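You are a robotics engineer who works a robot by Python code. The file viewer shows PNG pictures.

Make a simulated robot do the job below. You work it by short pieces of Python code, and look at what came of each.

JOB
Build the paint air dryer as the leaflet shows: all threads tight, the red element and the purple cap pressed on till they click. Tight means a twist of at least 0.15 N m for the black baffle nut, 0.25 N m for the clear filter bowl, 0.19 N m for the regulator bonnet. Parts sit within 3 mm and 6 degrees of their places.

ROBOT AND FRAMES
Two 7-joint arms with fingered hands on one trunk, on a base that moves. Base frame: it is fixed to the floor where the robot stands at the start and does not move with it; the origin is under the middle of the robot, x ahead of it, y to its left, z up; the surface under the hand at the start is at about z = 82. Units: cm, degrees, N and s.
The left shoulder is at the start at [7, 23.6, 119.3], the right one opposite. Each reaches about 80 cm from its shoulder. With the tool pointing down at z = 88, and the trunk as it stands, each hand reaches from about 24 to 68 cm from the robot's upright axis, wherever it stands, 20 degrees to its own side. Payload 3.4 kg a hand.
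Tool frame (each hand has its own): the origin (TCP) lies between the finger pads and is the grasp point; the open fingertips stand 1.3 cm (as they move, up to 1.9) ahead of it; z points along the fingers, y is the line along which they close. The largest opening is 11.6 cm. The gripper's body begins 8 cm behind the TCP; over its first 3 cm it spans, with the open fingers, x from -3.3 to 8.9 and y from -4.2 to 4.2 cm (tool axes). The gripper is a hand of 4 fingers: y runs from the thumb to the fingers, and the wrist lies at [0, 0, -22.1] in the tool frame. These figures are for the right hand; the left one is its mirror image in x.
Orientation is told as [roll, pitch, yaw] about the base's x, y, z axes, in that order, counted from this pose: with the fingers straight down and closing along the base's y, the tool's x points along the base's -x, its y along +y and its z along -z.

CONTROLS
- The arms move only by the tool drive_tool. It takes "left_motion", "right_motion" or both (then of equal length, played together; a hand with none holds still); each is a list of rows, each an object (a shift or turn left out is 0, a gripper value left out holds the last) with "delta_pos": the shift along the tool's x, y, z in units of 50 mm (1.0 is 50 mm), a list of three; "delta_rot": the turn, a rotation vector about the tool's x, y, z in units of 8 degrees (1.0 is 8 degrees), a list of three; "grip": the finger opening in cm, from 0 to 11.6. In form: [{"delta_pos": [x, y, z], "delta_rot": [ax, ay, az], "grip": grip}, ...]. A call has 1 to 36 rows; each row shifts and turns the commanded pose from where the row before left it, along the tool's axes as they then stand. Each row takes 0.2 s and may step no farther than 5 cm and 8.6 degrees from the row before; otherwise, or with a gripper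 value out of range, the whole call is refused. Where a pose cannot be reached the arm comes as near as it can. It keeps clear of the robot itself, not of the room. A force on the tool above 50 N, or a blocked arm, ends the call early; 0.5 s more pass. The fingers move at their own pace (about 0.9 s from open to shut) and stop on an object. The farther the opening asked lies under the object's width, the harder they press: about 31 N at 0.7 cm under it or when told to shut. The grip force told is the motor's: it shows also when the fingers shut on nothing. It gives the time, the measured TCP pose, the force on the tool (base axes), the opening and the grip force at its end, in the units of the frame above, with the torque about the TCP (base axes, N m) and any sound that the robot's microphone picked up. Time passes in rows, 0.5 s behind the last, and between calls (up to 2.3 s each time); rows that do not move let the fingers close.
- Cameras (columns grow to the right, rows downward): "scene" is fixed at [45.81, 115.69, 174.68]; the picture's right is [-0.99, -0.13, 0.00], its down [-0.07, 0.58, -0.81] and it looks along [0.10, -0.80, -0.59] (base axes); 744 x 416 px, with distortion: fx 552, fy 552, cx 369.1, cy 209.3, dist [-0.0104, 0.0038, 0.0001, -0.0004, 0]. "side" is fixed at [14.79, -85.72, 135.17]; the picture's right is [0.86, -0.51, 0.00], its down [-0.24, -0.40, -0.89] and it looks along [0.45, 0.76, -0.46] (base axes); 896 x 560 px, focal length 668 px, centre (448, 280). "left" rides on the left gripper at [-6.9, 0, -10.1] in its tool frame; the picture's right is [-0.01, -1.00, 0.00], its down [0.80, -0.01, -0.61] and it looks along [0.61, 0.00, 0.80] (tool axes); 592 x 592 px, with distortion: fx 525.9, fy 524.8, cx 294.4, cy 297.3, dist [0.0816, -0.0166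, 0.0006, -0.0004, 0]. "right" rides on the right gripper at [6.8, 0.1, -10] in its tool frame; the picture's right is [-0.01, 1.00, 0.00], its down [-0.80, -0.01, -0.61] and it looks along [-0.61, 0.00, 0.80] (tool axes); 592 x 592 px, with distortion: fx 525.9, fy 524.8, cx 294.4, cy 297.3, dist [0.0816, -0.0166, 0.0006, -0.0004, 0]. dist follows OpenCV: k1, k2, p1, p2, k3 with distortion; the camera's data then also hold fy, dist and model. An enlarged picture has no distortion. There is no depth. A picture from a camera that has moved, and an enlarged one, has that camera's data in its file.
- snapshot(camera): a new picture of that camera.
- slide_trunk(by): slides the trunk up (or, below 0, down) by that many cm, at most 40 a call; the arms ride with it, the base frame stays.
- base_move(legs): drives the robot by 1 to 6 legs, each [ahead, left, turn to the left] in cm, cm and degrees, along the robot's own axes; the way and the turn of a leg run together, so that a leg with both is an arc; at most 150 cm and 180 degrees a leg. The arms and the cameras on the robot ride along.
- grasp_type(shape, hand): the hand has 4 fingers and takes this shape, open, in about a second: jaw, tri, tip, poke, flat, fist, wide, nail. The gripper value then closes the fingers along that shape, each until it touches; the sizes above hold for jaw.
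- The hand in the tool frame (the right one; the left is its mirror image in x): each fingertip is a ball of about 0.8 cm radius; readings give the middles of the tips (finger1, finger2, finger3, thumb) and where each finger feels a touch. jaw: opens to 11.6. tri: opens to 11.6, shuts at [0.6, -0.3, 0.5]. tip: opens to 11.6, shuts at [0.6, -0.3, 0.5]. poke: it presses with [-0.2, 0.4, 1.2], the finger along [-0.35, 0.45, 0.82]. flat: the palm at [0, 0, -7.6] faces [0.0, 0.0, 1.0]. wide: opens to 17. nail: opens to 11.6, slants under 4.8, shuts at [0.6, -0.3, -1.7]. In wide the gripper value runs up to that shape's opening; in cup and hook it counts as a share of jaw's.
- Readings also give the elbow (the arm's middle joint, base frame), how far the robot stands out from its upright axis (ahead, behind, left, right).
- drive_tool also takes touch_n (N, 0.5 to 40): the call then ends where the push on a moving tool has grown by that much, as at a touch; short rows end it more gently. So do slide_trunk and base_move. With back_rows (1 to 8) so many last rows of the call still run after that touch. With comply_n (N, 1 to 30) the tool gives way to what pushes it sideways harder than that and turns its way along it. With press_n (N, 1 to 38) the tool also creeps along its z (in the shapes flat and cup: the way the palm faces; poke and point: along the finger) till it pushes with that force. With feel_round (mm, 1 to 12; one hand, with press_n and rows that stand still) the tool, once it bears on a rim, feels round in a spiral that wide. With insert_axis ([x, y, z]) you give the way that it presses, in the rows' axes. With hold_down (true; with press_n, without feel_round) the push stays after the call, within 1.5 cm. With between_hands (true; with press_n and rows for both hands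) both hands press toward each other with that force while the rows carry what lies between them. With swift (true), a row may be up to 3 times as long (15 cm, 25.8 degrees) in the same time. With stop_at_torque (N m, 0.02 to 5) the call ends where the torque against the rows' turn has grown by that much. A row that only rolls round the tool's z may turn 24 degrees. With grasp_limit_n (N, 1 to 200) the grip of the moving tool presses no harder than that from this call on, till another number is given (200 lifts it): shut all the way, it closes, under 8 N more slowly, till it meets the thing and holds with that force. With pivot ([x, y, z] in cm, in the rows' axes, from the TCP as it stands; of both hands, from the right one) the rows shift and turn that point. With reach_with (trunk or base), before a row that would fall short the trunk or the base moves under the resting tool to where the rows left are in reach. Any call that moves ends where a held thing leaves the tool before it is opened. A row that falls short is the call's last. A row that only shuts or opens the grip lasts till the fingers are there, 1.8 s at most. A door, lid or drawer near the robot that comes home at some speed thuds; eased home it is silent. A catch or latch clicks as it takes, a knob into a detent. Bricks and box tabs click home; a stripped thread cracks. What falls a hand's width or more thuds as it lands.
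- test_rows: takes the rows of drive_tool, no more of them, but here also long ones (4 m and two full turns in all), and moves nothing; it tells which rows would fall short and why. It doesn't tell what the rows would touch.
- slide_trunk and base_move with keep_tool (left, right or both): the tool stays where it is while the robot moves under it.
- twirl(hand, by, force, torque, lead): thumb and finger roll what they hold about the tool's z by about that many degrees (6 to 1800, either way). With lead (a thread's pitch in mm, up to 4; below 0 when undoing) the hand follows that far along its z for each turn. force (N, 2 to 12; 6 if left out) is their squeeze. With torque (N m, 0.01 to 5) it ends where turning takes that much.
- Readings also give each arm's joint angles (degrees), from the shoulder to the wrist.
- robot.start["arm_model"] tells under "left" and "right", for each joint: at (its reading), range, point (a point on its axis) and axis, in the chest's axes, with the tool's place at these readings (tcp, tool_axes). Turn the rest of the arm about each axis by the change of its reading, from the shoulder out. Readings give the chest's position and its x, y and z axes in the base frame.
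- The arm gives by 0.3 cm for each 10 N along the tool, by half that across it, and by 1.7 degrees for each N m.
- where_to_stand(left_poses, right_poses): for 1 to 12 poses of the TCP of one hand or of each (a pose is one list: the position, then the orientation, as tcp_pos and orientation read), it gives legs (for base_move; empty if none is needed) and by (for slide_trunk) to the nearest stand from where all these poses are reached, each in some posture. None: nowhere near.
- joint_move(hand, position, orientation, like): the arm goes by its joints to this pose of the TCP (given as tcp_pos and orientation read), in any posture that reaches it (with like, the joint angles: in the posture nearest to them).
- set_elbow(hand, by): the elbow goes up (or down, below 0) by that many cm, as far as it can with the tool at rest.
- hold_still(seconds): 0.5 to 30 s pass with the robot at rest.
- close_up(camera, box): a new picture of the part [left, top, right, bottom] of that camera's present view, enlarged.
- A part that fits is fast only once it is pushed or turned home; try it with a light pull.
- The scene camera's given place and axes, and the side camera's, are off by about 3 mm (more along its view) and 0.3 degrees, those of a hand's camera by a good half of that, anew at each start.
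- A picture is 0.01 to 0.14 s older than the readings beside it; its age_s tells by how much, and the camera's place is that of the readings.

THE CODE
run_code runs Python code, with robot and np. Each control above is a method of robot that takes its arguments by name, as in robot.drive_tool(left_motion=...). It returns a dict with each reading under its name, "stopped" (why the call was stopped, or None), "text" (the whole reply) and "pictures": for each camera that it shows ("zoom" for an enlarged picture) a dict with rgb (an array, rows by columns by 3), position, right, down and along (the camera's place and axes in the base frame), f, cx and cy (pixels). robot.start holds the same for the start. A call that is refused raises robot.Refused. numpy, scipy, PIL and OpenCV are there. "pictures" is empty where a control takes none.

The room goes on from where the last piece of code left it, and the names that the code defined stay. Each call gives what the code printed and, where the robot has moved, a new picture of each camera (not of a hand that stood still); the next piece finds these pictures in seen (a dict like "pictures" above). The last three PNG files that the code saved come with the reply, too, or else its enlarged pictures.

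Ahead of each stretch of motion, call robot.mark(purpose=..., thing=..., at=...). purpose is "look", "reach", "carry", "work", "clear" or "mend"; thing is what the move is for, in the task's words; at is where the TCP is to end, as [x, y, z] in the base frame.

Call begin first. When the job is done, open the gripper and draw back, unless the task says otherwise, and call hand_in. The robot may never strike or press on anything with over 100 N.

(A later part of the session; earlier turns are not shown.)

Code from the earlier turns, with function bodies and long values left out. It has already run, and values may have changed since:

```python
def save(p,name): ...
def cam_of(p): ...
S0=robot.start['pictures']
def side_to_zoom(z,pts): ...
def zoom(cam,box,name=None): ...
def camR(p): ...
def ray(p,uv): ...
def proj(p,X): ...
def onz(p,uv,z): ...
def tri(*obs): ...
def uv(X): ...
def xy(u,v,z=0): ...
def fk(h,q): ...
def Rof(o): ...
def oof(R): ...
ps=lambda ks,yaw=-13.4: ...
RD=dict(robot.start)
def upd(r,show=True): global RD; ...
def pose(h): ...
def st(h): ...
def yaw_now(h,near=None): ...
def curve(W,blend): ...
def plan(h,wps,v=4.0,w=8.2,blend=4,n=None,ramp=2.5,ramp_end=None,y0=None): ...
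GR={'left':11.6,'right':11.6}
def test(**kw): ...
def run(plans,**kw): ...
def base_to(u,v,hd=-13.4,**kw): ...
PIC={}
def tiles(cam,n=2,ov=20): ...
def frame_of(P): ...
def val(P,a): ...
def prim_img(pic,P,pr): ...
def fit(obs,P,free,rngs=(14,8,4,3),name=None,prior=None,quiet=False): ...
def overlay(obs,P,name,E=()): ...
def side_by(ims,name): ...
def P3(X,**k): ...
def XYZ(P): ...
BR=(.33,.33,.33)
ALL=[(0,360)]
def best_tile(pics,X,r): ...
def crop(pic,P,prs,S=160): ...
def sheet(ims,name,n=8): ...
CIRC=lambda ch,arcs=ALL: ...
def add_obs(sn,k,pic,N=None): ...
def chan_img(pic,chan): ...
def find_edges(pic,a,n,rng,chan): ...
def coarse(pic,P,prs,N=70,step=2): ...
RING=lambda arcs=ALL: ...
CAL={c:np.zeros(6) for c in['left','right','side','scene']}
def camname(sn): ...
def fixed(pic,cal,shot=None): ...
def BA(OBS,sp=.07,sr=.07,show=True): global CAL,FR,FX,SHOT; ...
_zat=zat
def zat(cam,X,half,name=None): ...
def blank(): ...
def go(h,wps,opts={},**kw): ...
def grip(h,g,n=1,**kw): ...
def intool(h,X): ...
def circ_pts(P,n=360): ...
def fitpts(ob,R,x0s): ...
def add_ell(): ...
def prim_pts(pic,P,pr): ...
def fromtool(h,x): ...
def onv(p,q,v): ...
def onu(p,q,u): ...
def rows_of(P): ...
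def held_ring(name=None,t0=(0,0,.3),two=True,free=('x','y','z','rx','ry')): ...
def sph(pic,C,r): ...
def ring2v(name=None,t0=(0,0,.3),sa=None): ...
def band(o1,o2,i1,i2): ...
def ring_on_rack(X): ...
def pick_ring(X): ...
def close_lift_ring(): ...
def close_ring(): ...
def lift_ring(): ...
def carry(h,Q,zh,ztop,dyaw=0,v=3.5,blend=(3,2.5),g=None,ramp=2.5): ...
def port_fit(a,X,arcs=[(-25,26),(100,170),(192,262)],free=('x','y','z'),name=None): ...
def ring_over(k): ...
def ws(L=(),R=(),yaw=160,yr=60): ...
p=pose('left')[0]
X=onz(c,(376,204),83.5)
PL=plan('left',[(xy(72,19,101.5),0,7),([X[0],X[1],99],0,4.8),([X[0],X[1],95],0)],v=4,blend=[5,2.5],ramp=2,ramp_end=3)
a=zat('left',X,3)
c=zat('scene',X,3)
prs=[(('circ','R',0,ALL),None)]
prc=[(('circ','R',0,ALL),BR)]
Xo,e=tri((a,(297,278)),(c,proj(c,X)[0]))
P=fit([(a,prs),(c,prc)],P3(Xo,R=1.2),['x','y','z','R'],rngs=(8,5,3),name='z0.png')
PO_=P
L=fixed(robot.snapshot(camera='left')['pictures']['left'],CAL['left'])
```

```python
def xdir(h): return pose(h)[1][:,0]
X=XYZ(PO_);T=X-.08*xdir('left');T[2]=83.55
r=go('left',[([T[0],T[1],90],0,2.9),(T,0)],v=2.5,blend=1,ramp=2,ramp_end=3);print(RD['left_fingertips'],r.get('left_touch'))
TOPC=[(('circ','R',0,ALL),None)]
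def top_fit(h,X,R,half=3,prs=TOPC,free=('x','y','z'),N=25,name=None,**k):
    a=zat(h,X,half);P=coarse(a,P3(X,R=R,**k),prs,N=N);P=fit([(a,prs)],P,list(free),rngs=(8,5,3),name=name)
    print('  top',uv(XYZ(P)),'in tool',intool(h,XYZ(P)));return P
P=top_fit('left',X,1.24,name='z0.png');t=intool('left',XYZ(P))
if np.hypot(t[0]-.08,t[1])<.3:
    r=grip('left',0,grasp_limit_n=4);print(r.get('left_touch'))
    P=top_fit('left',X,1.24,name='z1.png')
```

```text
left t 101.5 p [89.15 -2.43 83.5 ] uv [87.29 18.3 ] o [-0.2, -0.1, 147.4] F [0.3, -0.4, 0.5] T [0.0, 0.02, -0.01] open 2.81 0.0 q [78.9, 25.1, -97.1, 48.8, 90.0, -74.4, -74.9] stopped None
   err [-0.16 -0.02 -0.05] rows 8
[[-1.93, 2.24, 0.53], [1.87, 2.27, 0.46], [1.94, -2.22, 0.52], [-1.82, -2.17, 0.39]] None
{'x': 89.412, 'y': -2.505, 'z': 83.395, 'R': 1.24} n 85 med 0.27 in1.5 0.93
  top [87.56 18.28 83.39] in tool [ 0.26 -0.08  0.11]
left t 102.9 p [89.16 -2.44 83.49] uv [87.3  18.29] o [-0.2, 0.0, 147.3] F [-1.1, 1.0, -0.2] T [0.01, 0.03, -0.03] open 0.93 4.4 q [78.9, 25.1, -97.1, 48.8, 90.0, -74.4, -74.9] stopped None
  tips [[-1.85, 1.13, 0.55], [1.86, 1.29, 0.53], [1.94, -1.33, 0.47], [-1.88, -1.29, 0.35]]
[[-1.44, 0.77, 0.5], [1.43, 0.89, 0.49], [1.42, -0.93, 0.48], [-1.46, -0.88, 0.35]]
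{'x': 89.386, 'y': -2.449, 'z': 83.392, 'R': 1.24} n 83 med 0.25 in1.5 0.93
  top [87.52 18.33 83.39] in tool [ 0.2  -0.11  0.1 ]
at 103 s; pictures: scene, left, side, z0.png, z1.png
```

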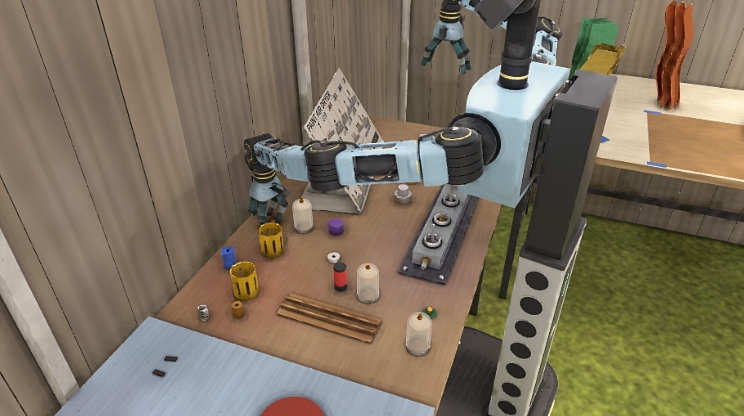

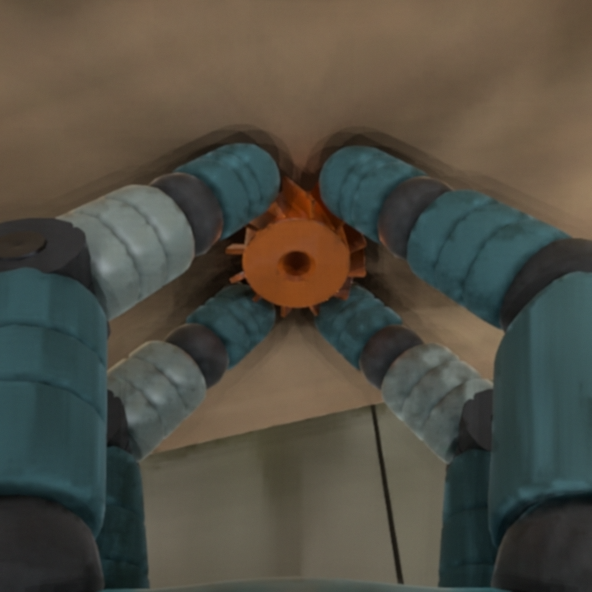

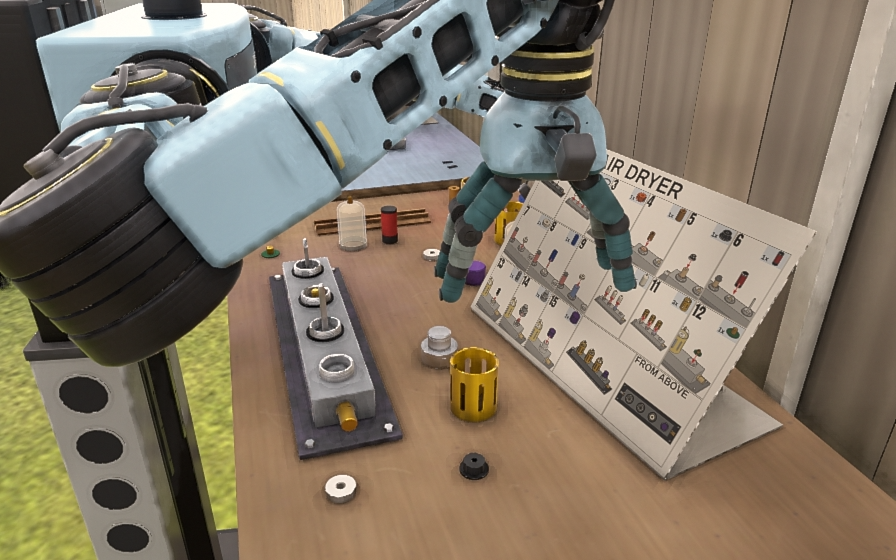

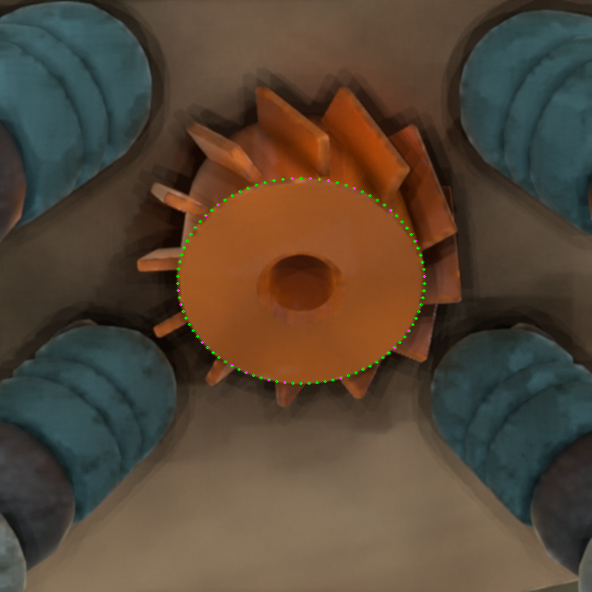

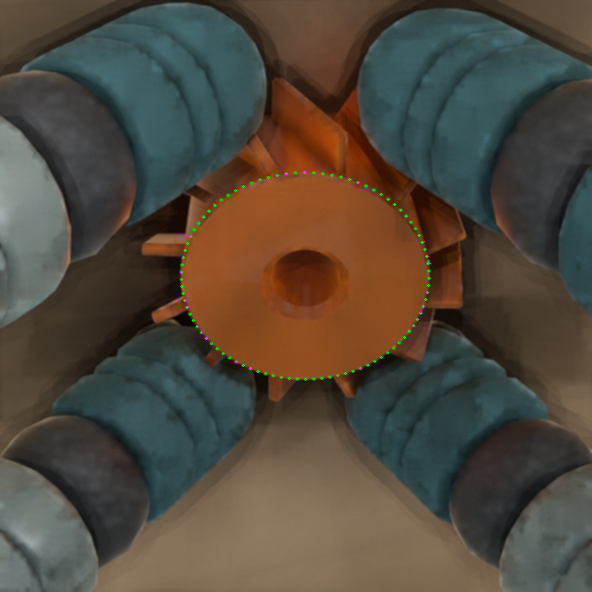

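```python
robot.mark(purpose="carry",thing="orange deflector",at=[44.32,6.88,89.4])
p=pose('left')[0]
r=go('left',[(p+[0,0,3],0)],v=1.2,ramp=2,ramp_end=1);print(r.get('left_touch'))
P=top_fit('left',fromtool('left',[.2,-.1,.1]),1.24);t=intool('left',XYZ(P))
if abs(t[2]-.1)<.25:
    p=pose('left')[0]
    PL=plan('left',[([p[0],p[1],101],0),(xy(70,18.5,101),5),(xy(50,4.8,101),18)],v=4,blend=[4,6],ramp=2,ramp_end=3)
    print(test(left=PL));r=run(dict(left=PL));print(r.get('left_touch'))
    P=top_fit('left',fromtool('left',[.2,-.1,.1]),1.24)
    r=base_to(15,18,-23.4);st('left')
    P=top_fit('left',fromtool('left',[.2,-.1,.1]),1.24,name='z0.png')
```

```text
left t 104.3 p [89.19 -2.22 86.33] uv [87.28 18.51] o [-0.2, 0.0, 147.3] F [0.2, -0.8, -0.1] T [0.01, 0.01, 0.0] open 0.98 3.7 q [81.6, 27.6, -96.0, 53.2, 89.8, -77.5, -73.1] stopped None
   err [ 0.03  0.22 -0.16] rows 5
[[-1.43, 0.85, 0.49], [1.39, 0.9, 0.56], [1.46, -0.87, 0.54], [-1.35, -0.94, 0.37]]
{'x': 89.306, 'y': -2.362, 'z': 86.301, 'R': 1.24} n 89 med 0.37 in1.5 0.94
  top [87.42 18.4  86.3 ] in tool [0.17 0.06 0.03]
every row is in reach
left fingertips at the last pose, as now bent (base frame): [[47.6, -7.8, 100.7], [51.3, -8.8, 100.7], [51.9, -6.3, 100.7], [48.2, -5.4, 100.8]]
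left t 108.3 p [ 49.74  -7.07 101.17] uv [50.02  4.65] o [0.0, 0.0, 165.3] F [-0.3, -0.2, -0.5] T [0.05, 0.03, -0.04] open 0.97 3.5 q [102.0, 26.5, -90.0, 134.0, 101.2, -86.3, 25.8] stopped None
   err [-0.01 -0.15  0.17] rows 17
[[-1.45, 0.83, 0.48], [1.55, 0.92, 0.52], [1.49, -0.95, 0.51], [-1.46, -0.91, 0.39]]
{'x': 50.006, 'y': -7.15, 'z': 101.029, 'R': 1.24} n 79 med 0.3 in1.5 0.91
  top [ 50.3    4.63 101.03] in tool [0.28 0.01 0.14]
base [18.77, 14.39, -23.8] [14.92 18.35] None
left t 110.4 p [ 44.23   6.46 101.14] uv [41.53 16.53] o [0.1, -0.2, 165.2] F [0.0, 0.0, 0.8] T [-0.02, 0.0, 0.01] open 0.97 4.4 q [101.9, 26.4, -90.0, 133.7, 101.4, -86.3, 25.6] stopped None
{'x': 44.516, 'y': 6.421, 'z': 100.982, 'R': 1.24} n 88 med 0.52 in1.5 0.89
  top [ 41.82  16.56 100.98] in tool [ 0.29 -0.04  0.16]
at 110 s; pictures: scene, right, left, side, z0.png
```

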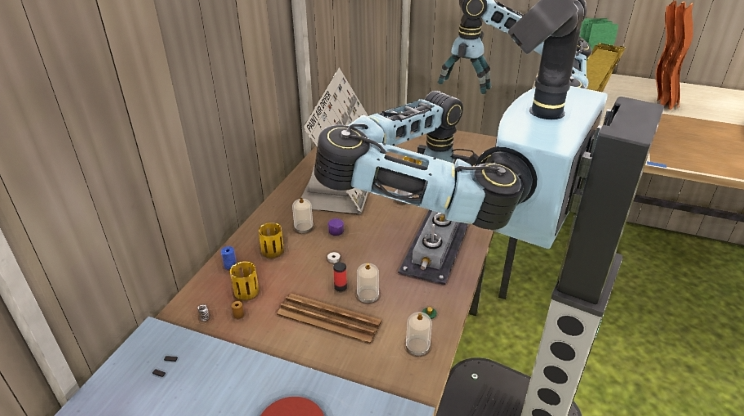

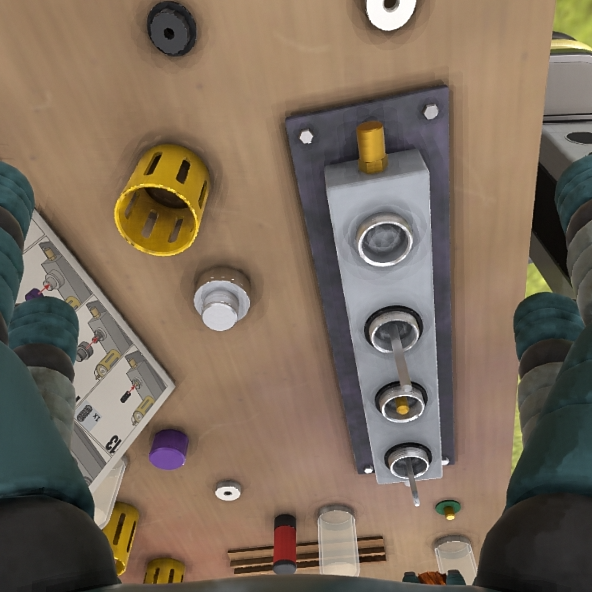

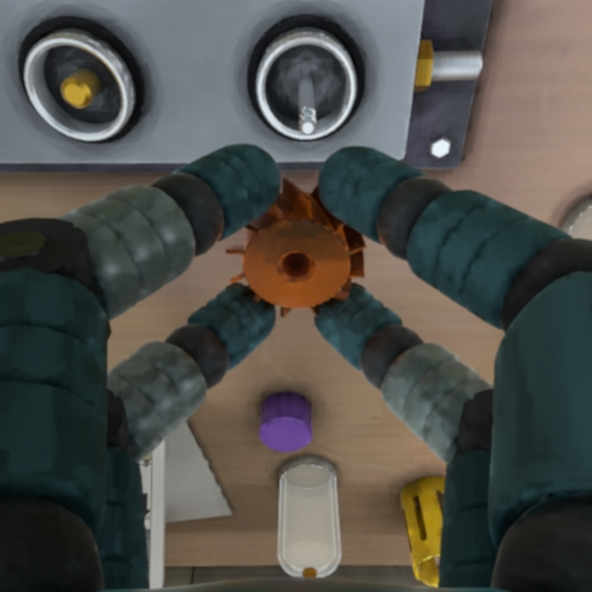

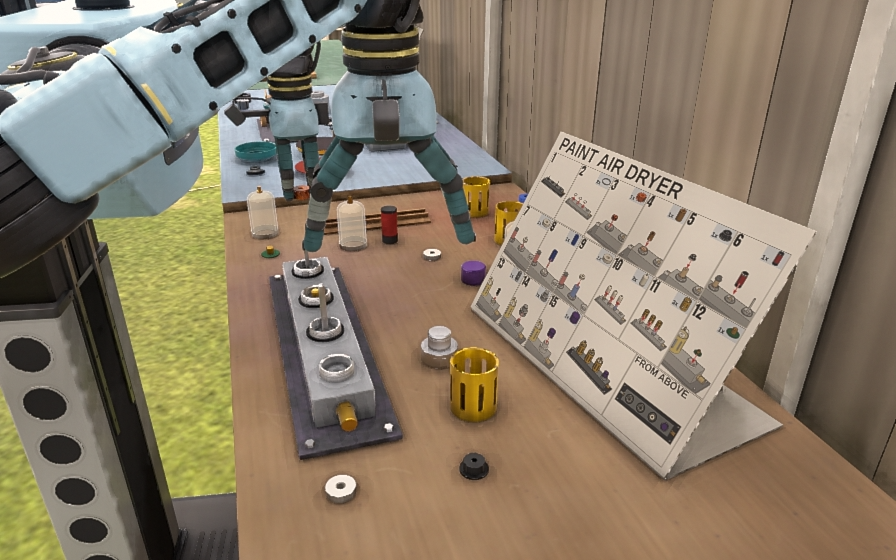

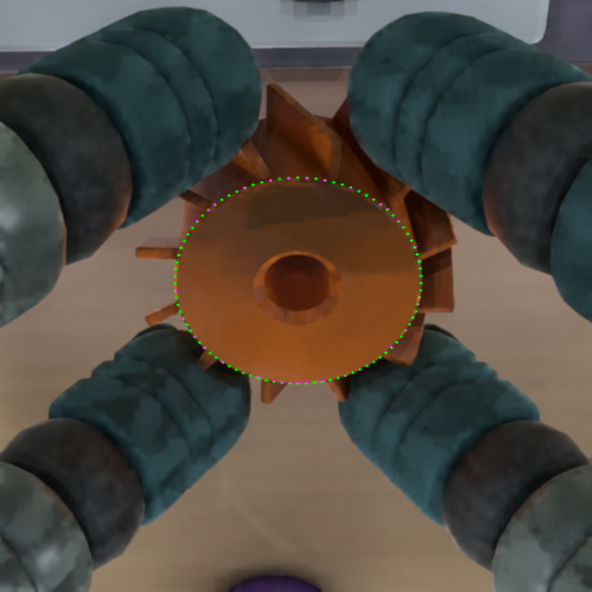

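```python
for i in range(3):
    s=robot.snapshot(camera='left');print(list(s.keys()),s['pictures']['left']['position'],s['pictures']['left']['along'])
print(RD['left_tcp_pos'],seen['left']['position'],seen['left']['along'])
p,R=pose('left');print(R.T@(seen['left']['position']-p),camR(seen['left'])@R)
import glob,json,os
fs=sorted(os.listdir('.'));print(len(fs),fs[:12],fs[-30:])
for k in['l0','l1','l2']: print(PIC[k][0]['position'])
for h in['left','right']:
    p=np.array(robot.start[h+'_tcp_pos']);R=Rof(robot.start[h+'_orientation']);print(R.T@(S0[h]['position']-p),np.round(camR(S0[h])@R,4).tolist())
blank()
```

```text
['stopped', 'text', 'taken', 'pictures'] [ 37.8    8.18 111.17] [ 0.58 -0.15 -0.8 ]
['stopped', 'text', 'taken', 'pictures'] [ 37.8    8.18 111.17] [ 0.58 -0.15 -0.8 ]
['stopped', 'text', 'taken', 'pictures'] [ 37.8    8.18 111.17] [ 0.58 -0.15 -0.8 ]
[44.23, 6.46, 101.14] [ 37.8    8.18 111.17] [ 0.58 -0.15 -0.8 ]
[ -6.69  -0.   -10.01] [[-0.01 -1.   -0.  ]
 [ 0.8  -0.01 -0.61]
 [ 0.61 -0.    0.8 ]]
18 ['.link', '.mark', '.new', '.shown', 'l1.png', 'l2.png', 'l3.png', 'leaf.png', 'n.png', 'now.json', 'pics', 'printed.txt'] ['.link', '.mark', '.new', '.shown', 'l1.png', 'l2.png', 'l3.png', 'leaf.png', 'n.png', 'now.json', 'pics', 'printed.txt', 'vis.py', 'vis2.py', 'vis3.py', 'z0.png', 'z1.png', 'z2.png']
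[ 50.38  29.41 131.02]
[ 70.    25.18 130.8 ]
[ 52.88  34.66 101.63]
[ -6.78   0.07 -10.11] [[-0.0089, -1.0, 0.0017], [0.7948, -0.0082, -0.6068], [0.6067, -0.004, 0.7949]]
[  6.8    0.08 -10.16] [[-0.01, 0.9999, 0.0012], [-0.7946, -0.0072, -0.6071], [-0.607, -0.007, 0.7947]]
at 110 s; pictures: n.png
```

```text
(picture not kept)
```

```python
MOUNT={'left':(np.array([-6.95,.04,-10.1]),np.array([[-.0095,-1,.001],[.7948,-.008,-.6068],[.6067,-.004,.7949]])),
       'right':(np.array([6.8,.09,-10.05]),np.array([[-.01,1,.001],[-.7946,-.0072,-.6071],[-.607,-.007,.7947]]))}
def remount(z,cam):
    if cam in MOUNT:
        p,R=pose(cam);mp,mR=MOUNT[cam];A=mR@R.T
        z={**z,'position':p+R@mp,'right':A[0],'down':A[1],'along':A[2]}
    return fixed(z,CAL[cam])
def zat(cam,X,half,name=None): return remount(_zat(cam,X,half,name),cam)
def snap(cam): return remount(robot.snapshot(camera=cam)['pictures'][cam],cam)
P=top_fit('left',fromtool('left',[0,0,.1]),1.24);HT=intool('left',XYZ(P))
Pp,prs=port_fit(zat('left',FX['P1'],3),FX['P1'],arcs=[(-165,165)],name='z0.png')
T=pose('left')[0]+XYZ(Pp)-XYZ(P);T[2]=92.7+1.0+1.3+HT[2]
r=go('left',[([T[0],T[1],98.5],0),(T,0)],v=2,blend=1,ramp=1.5,ramp_end=2.5)
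P=top_fit('left',fromtool('left',HT),1.24,free=('x','y','z'))
a=zat('left',FX['P1']+[0,0,2],3.5)
Pp,prs=port_fit(a,FX['P1'],arcs=[(-100,100)],name='z0.png');print('offset',uv(XYZ(Pp)-XYZ(P)))
side_by([zat('side',FX['P1']+[0,0,5],3),zat('right',FX['P1']+[0,0,5],3)],'z1.png')
```

```text
{'x': 44.262, 'y': 6.435, 'z': 101.107, 'R': 1.24} n 88 med 0.36 in1.5 0.93
  top [ 41.57  16.52 101.11] in tool [0.04 0.02 0.03]
{'x': 44.13, 'y': 6.885, 'z': 88.342, 'R': 2.0} n 83 med 0.16 in1.5 1.0
port [41.33 16.92 88.34]
left t 112.0 p [43.98  6.97 95.1 ] uv [41.17 16.97] o [0.1, -0.2, 165.2] F [0.4, -0.7, 0.0] T [0.02, 0.01, 0.0] open 1.03 4.4 q [96.0, 26.1, -98.7, 135.3, 89.5, -81.7, 27.5] stopped None
   err [-0.12  0.06  0.07] rows 6
{'x': 43.992, 'y': 6.929, 'z': 95.106, 'R': 1.24} n 85 med 0.37 in1.5 0.95
  top [41.19 16.94 95.11] in tool [ 0.02  0.04 -0.01]
{'x': 44.089, 'y': 6.863, 'z': 88.353, 'R': 2.0} n 43 med 0.14 in1.5 1.0
port [41.3  16.89 88.35]
offset [ 0.11 -0.04 -6.75]
at 112 s; pictures: scene, left, side, z0.png, z1.png
```

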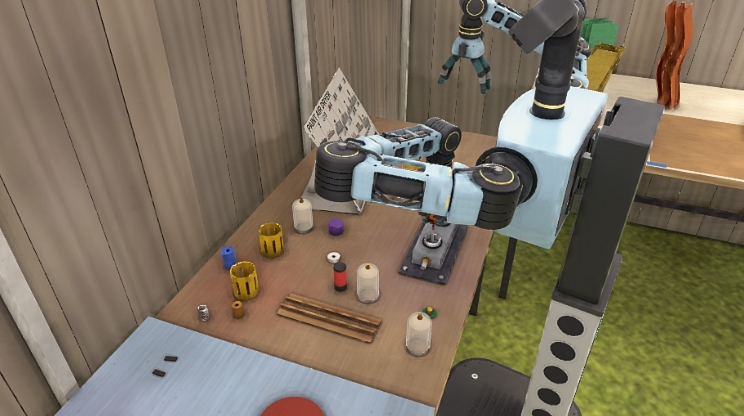

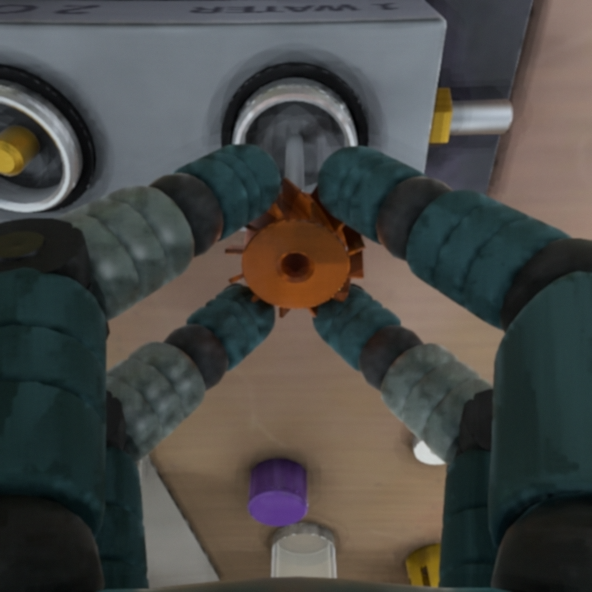

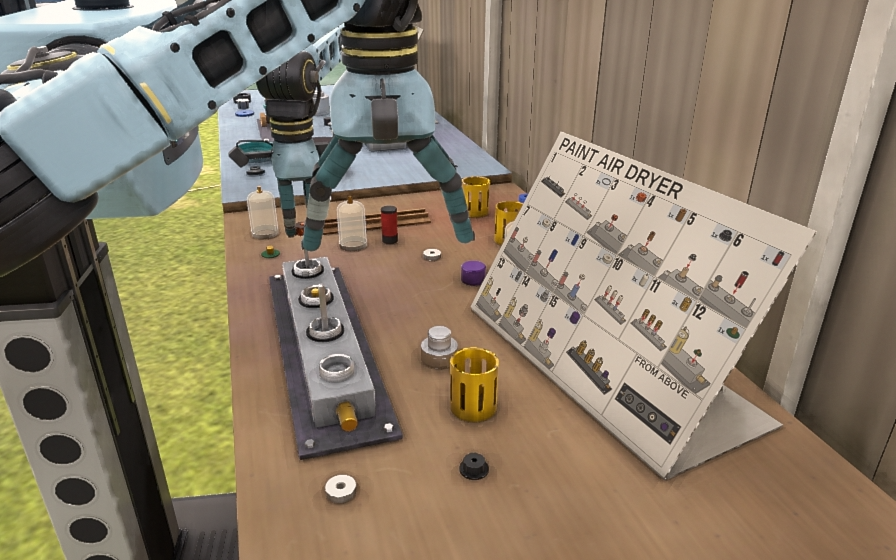

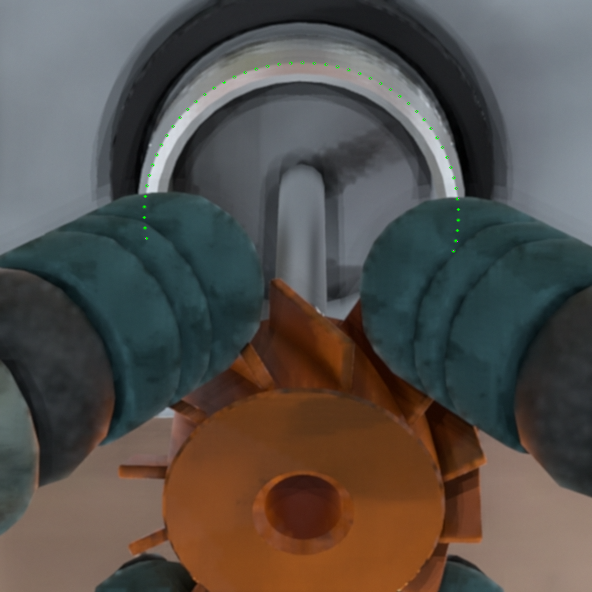

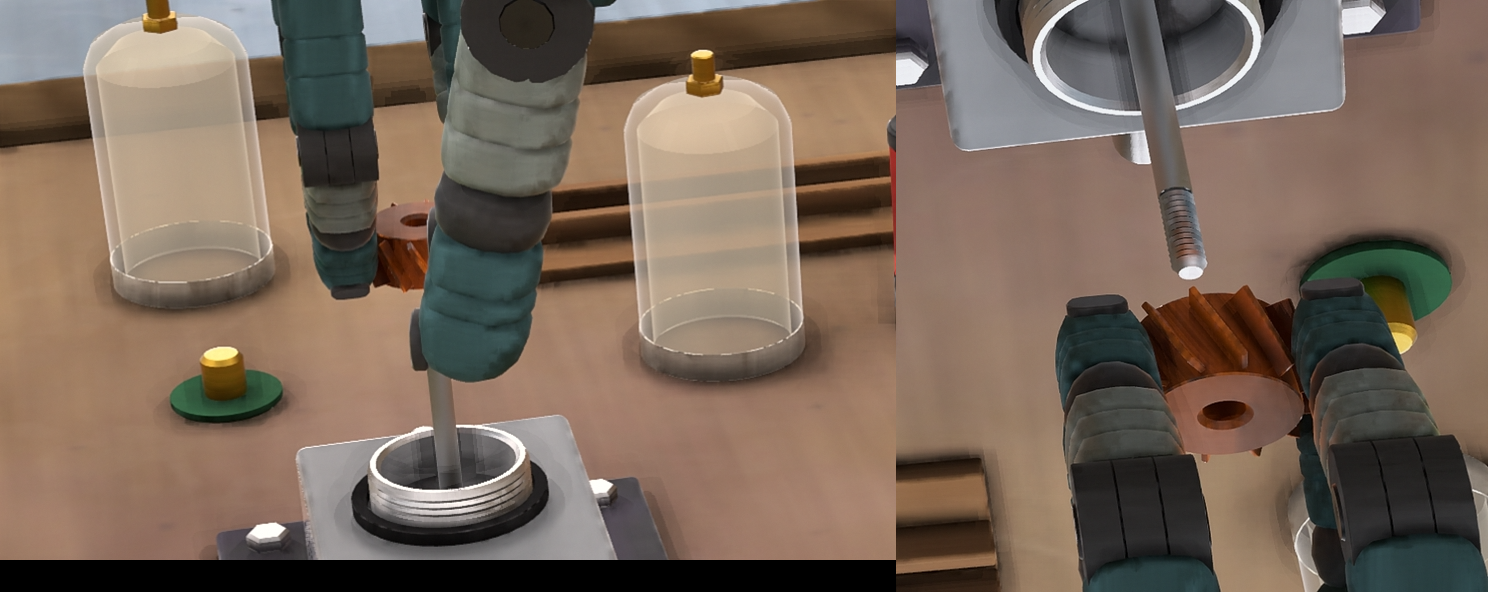

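```python
p=pose('left')[0];T=p+XYZ(Pp)-XYZ(P);T[2]=89.45
r=go('left',[([T[0],T[1],94.5],0),(T,0)],v=.5,blend=.2,ramp=1,ramp_end=1,opts=dict(touch_n=3));print(r.get('left_touch'))
side_by([zat('left',fromtool('left',[0,0,0]),3.5),zat('right',fromtool('left',[0,0,0]),3)],'z0.png')
```

```text
left t 115.4 p [44.04  6.9  89.68] uv [41.24 16.92] o [0.0, 0.1, 165.2] F [-0.5, 0.4, 2.0] T [-0.03, 0.02, 0.01] open 1.03 4.0 q [91.6, 24.0, -106.9, 133.0, 79.6, -77.3, 28.6] stopped stopped in row 13 (left hand): the force on the tool changed by as much as was asked; the commanded pose now lies on the row's line, as far along as the tool got
   err [-0.04 -0.    0.23] rows 13
[[-1.3, 0.86, 0.67], [1.54, 0.97, 0.38], [1.43, -0.87, 0.48], [-1.31, -0.9, 0.38]]
at 115 s; pictures: scene, left, side, z0.png
```

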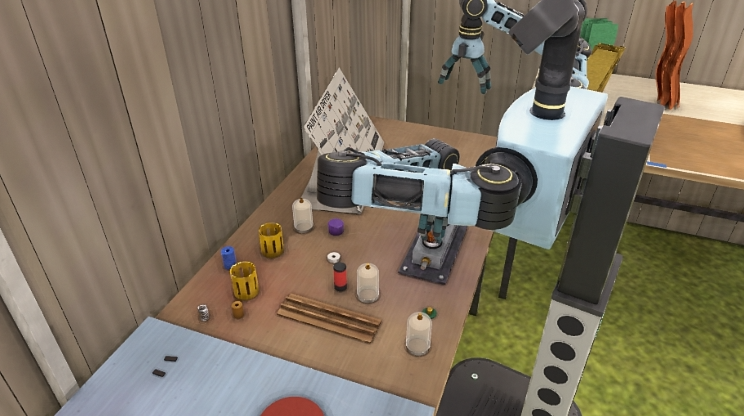

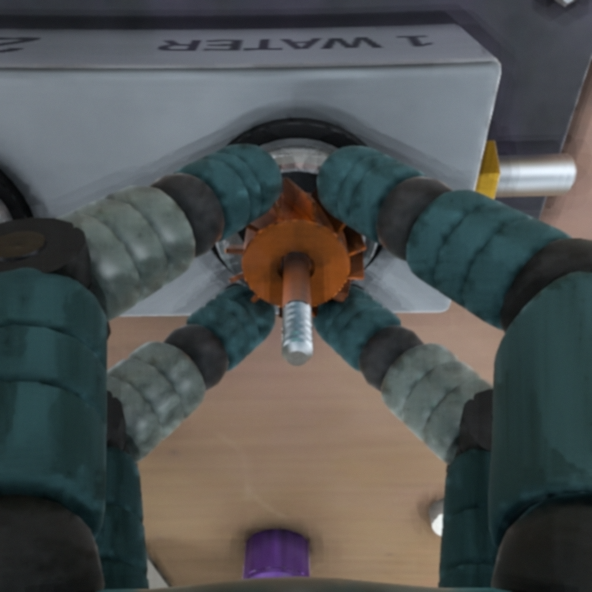

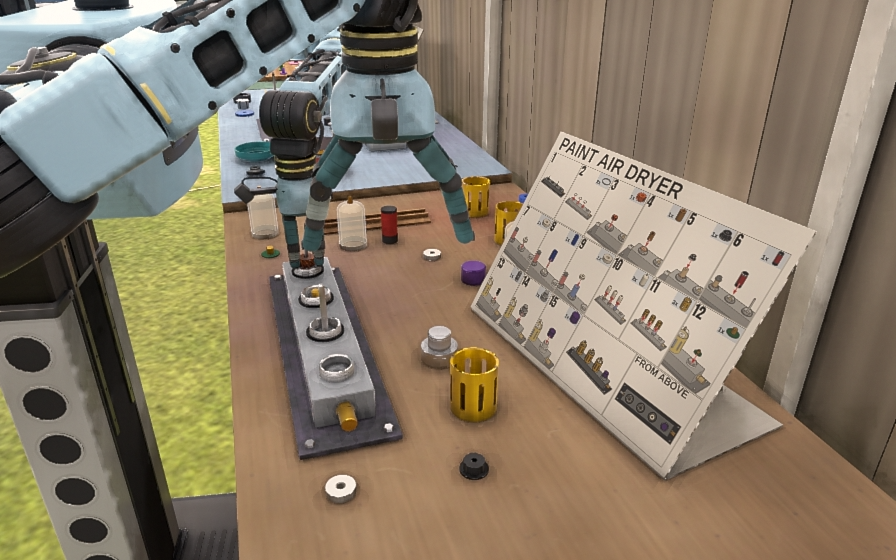

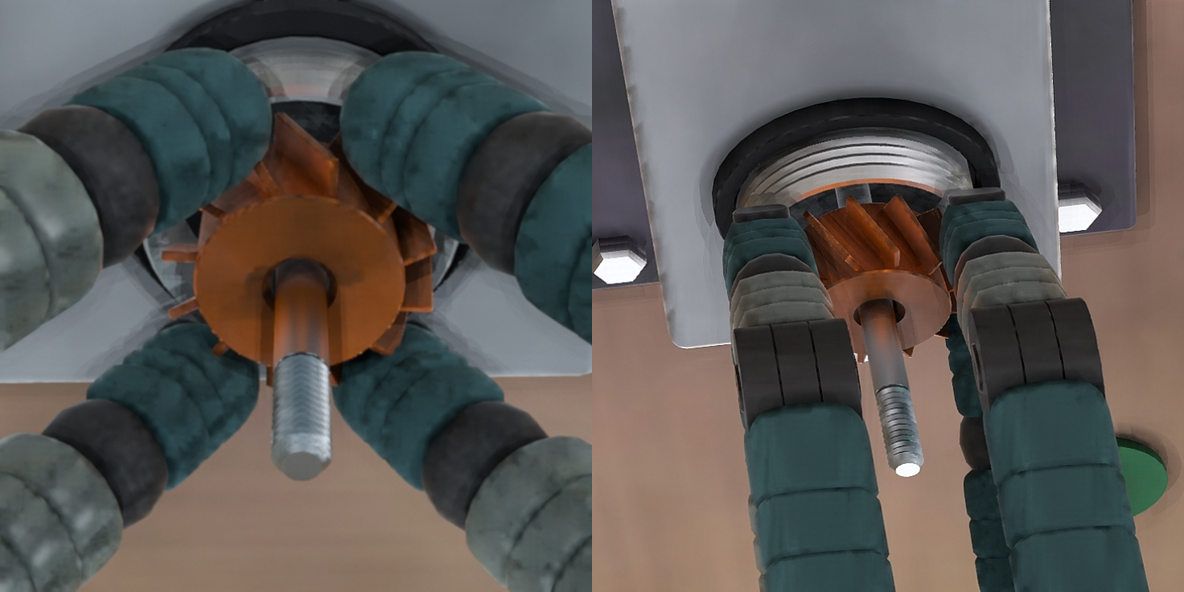

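```python
robot.mark(purpose="clear",thing="orange deflector",at=list(pose('left')[0]))
r=grip('left',3.4)
Xs=XYZ(Pp).copy();Xs[2]=88.35
P=top_fit('left',Xs,1.24,prs=[(('circ','R',0,[(-150,150)]),(1,0,-1))],name='z0.png')
b=zat('scene',[86.3,32.8,84],4);s_=zat('side',[86.3,32.8,84],4)
side_by([zat('right',Xs,3),b],'z1.png')
```

```text
left t 116.7 p [44.06  6.89 89.65] uv [41.26 16.91] o [-0.1, 0.2, 165.2] F [0.0, -0.4, 1.1] T [0.02, -0.03, -0.01] open 3.51 0.0 q [91.5, 24.0, -107.0, 133.0, 79.5, -77.3, 28.6] stopped None
  tips [[-1.97, 2.54, 0.34], [1.88, 2.45, 0.54], [1.89, -2.5, 0.56], [-1.88, -2.5, 0.39]]
{'x': 44.12, 'y': 6.917, 'z': 88.426, 'R': 1.24} n 66 med 0.38 in1.5 0.95
  top [41.32 16.95 88.43] in tool [ 0.05 -0.04  1.22]
at 117 s; pictures: scene, left, side, z0.png, z1.png
```

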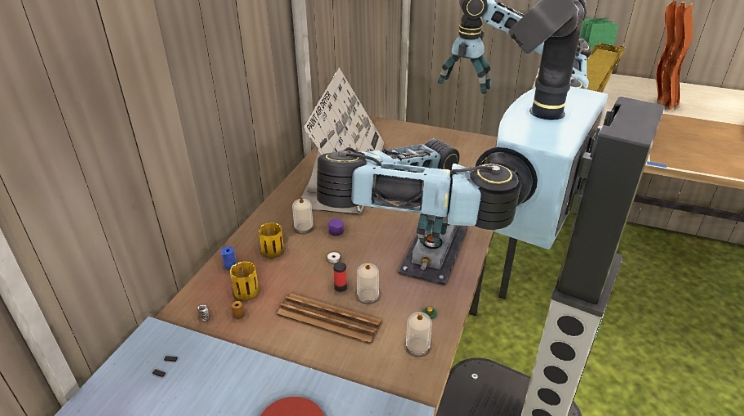

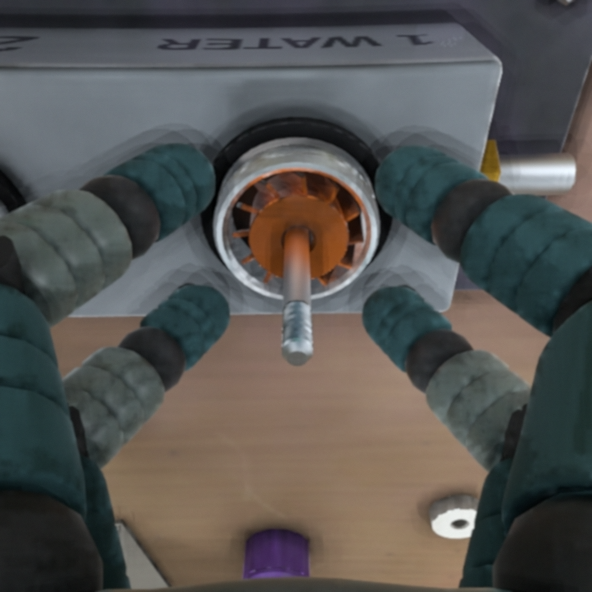

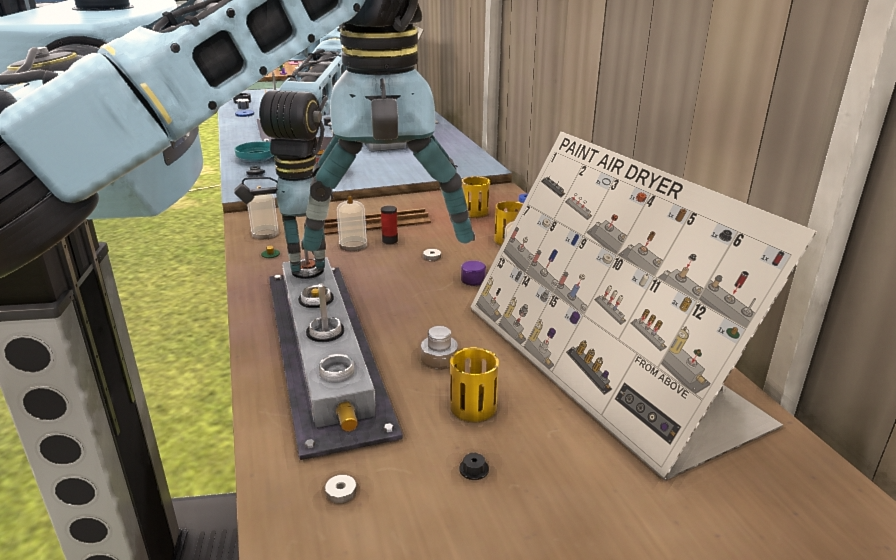

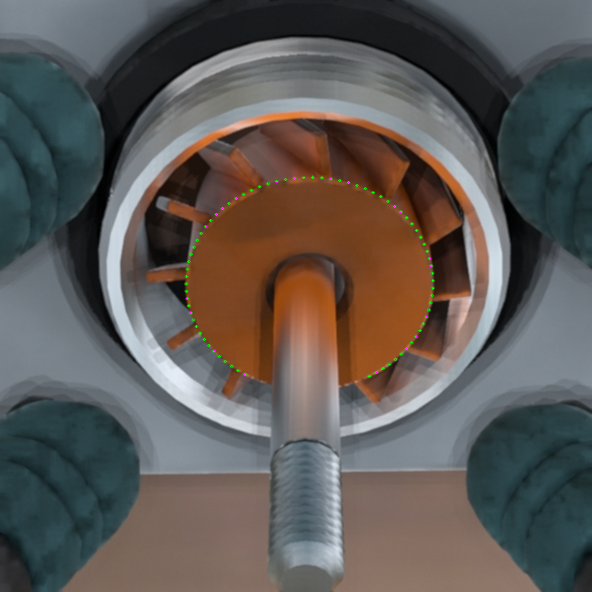

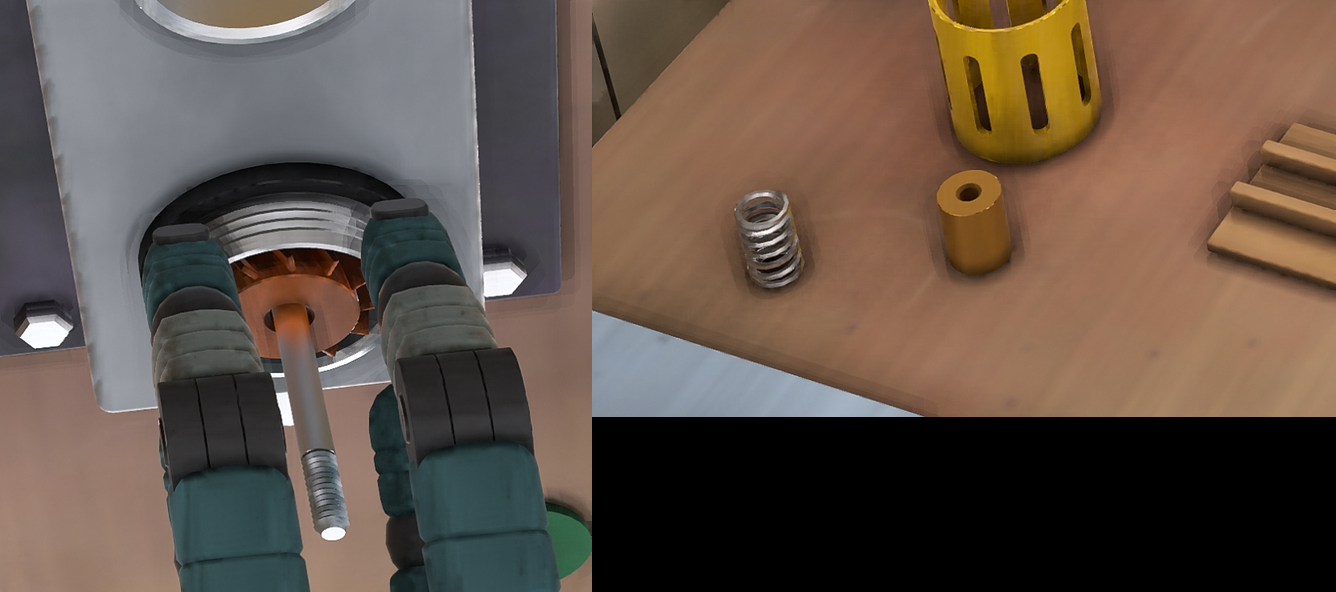

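```python
b=zat('scene',[86.3,32.8,84],4)
X=onz(b,(377,192),85.15);print('brown',uv(X))
prs=[(('circ','R',0,ALL),BR),(('circ','R',lambda P:-P['H'],[(-80,80)]),(1,0,-1)),(('side','R',-.4,-2.6,(1,-1)),(1,0,-1))]
Pb=fit([(b,prs)],P3(X,R=1.1,H=3.0),['x','y','R','H'],rngs=(6,4,3));X=XYZ(Pb)
print('gA',uv(onz(zat('scene',[86.9,25.4,89],5),(372,208),89.0)))
YB=256.6;Rb=Rof([0,0,YB]);T=X-Rb@np.array([-1.88,0,0]);print(uv(T))
robot.mark(purpose="reach",thing="brown element",at=[T[0],T[1],84.75])
r=carry('left',T,92,99,dyaw=YB-yaw_now('left',200),v=4.2,blend=(3,4),g=3.8,ramp=2)
prs=[(('circ','R',0,ALL),None)]
a=zat('left',X,3);P=coarse(a,P3(X,R=Pb['R']),prs,N=40);b=zat('scene',X,3)
P=fit([(a,prs)],P,['x','y','R'],rngs=(8,5,3));print(uv(XYZ(P)),intool('left',XYZ(P)))
overlay([(a,prs),(b,prs)],P,'z0.png')
```

```text
brown [77.07 51.69 85.15]
{'x': 86.95, 'y': 32.458, 'z': 85.15, 'R': 1.177, 'H': 3.132} n 170 med 0.25 in1.5 0.99
gA [79.89 44.33 89.  ]
[77.06 53.6  85.15]
left t 121.5 p [87.47 34.11 92.25] uv [77.18 53.45] o [-0.2, 0.0, -103.3] F [0.1, -0.9, 0.0] T [-0.02, -0.01, 0.01] open 3.74 0.1 q [90.0, 56.4, -99.9, 60.4, 94.9, -81.5, 13.8] stopped None
   err [ 0.08 -0.18  0.25] rows 18
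{'x': 86.854, 'y': 32.455, 'z': 85.15, 'R': 1.2} n 90 med 0.51 in1.5 0.86
[76.97 51.7  85.15] [-1.75 -0.19  7.1 ]
at 121 s; pictures: scene, left, side, z0.png
```

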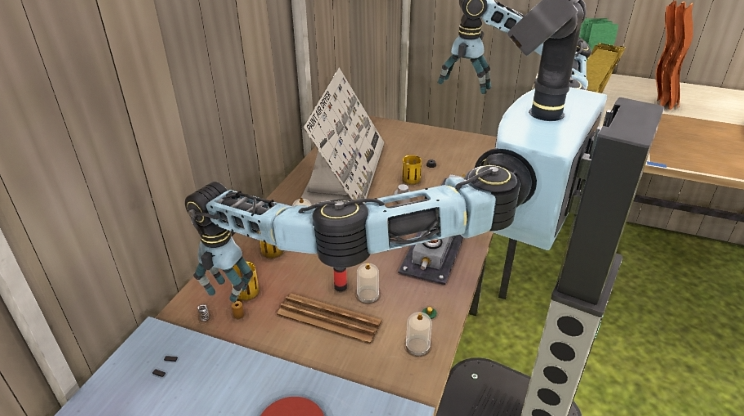

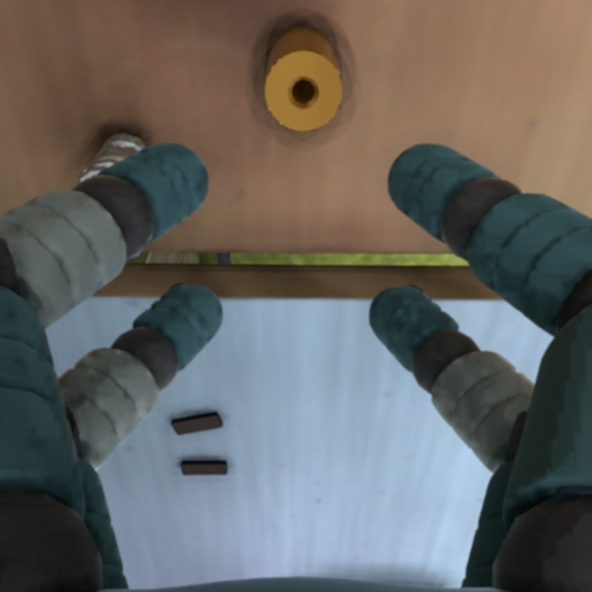

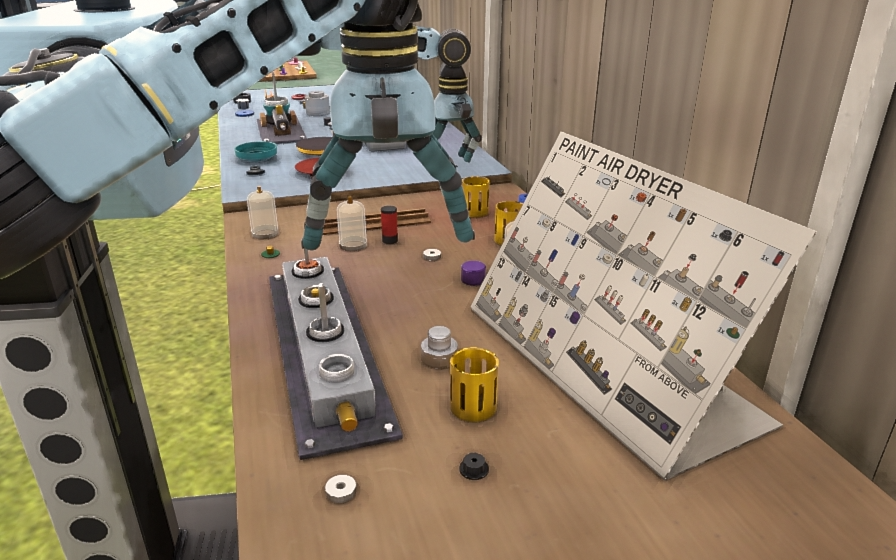

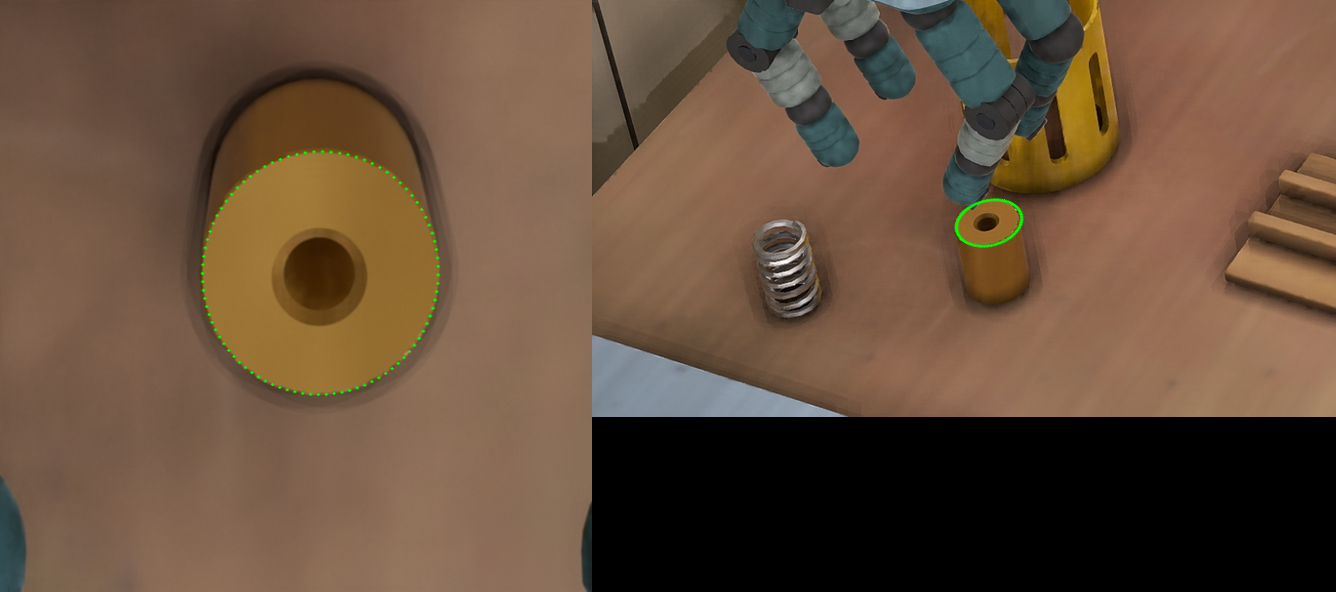

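```python
def align(h,X,t,z):
    """TCP place that puts the point X at tool (tx,ty), at height z"""
    R=Rof([0,0,yaw_now(h)]);T=np.array(X)-R@np.array([t[0],t[1],0]);T[2]=z;return T
X=XYZ(P);T=align('left',X,(-1.86,0),84.8)
r=go('left',[([T[0],T[1],88.5],0,3.4),(T,0)],v=2,blend=1,ramp=1.5,ramp_end=2.5)
P=top_fit('left',X,1.2,name='z0.png');t=intool('left',XYZ(P))
if abs(t[0]+1.86)<.13 and abs(t[1])<.25:
    r=grip('left',0,grasp_limit_n=6);print(r.get('left_touch'))
    P=top_fit('left',X,1.2,name='z0.png')
```

```text
left t 123.0 p [87.34 34.36 84.65] uv [77.   53.67] o [0.3, -0.2, -103.3] F [-0.7, -0.4, 0.5] T [0.02, -0.01, 0.02] open 3.47 0.0 q [81.9, 53.4, -101.9, 55.6, 96.8, -71.7, 11.8] stopped None
   err [ 0.06  0.1  -0.15] rows 6
{'x': 86.88, 'y': 32.617, 'z': 84.941, 'R': 1.2} n 89 med 0.17 in1.5 0.99
  top [76.96 51.86 84.94] in tool [-1.8  -0.05 -0.28]
left t 124.5 p [87.48 34.37 84.66] uv [77.13 53.71] o [0.4, -0.2, -103.3] F [-0.2, 0.5, 0.3] T [0.01, 0.01, 0.0] open 1.53 0.1 q [81.8, 53.2, -101.8, 55.1, 96.8, -71.6, 11.6] stopped None
  tips [[-1.87, 2.02, 0.51], [1.91, 1.01, 0.36], [1.86, -0.61, 0.5], [-1.92, -1.85, 0.53]]
None
{'x': 87.14, 'y': 32.564, 'z': 85.026, 'R': 1.2} n 82 med 0.38 in1.5 0.85
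  top [77.22 51.87 85.03] in tool [-1.84  0.09 -0.36]
at 125 s; pictures: scene, left, side, z0.png
```

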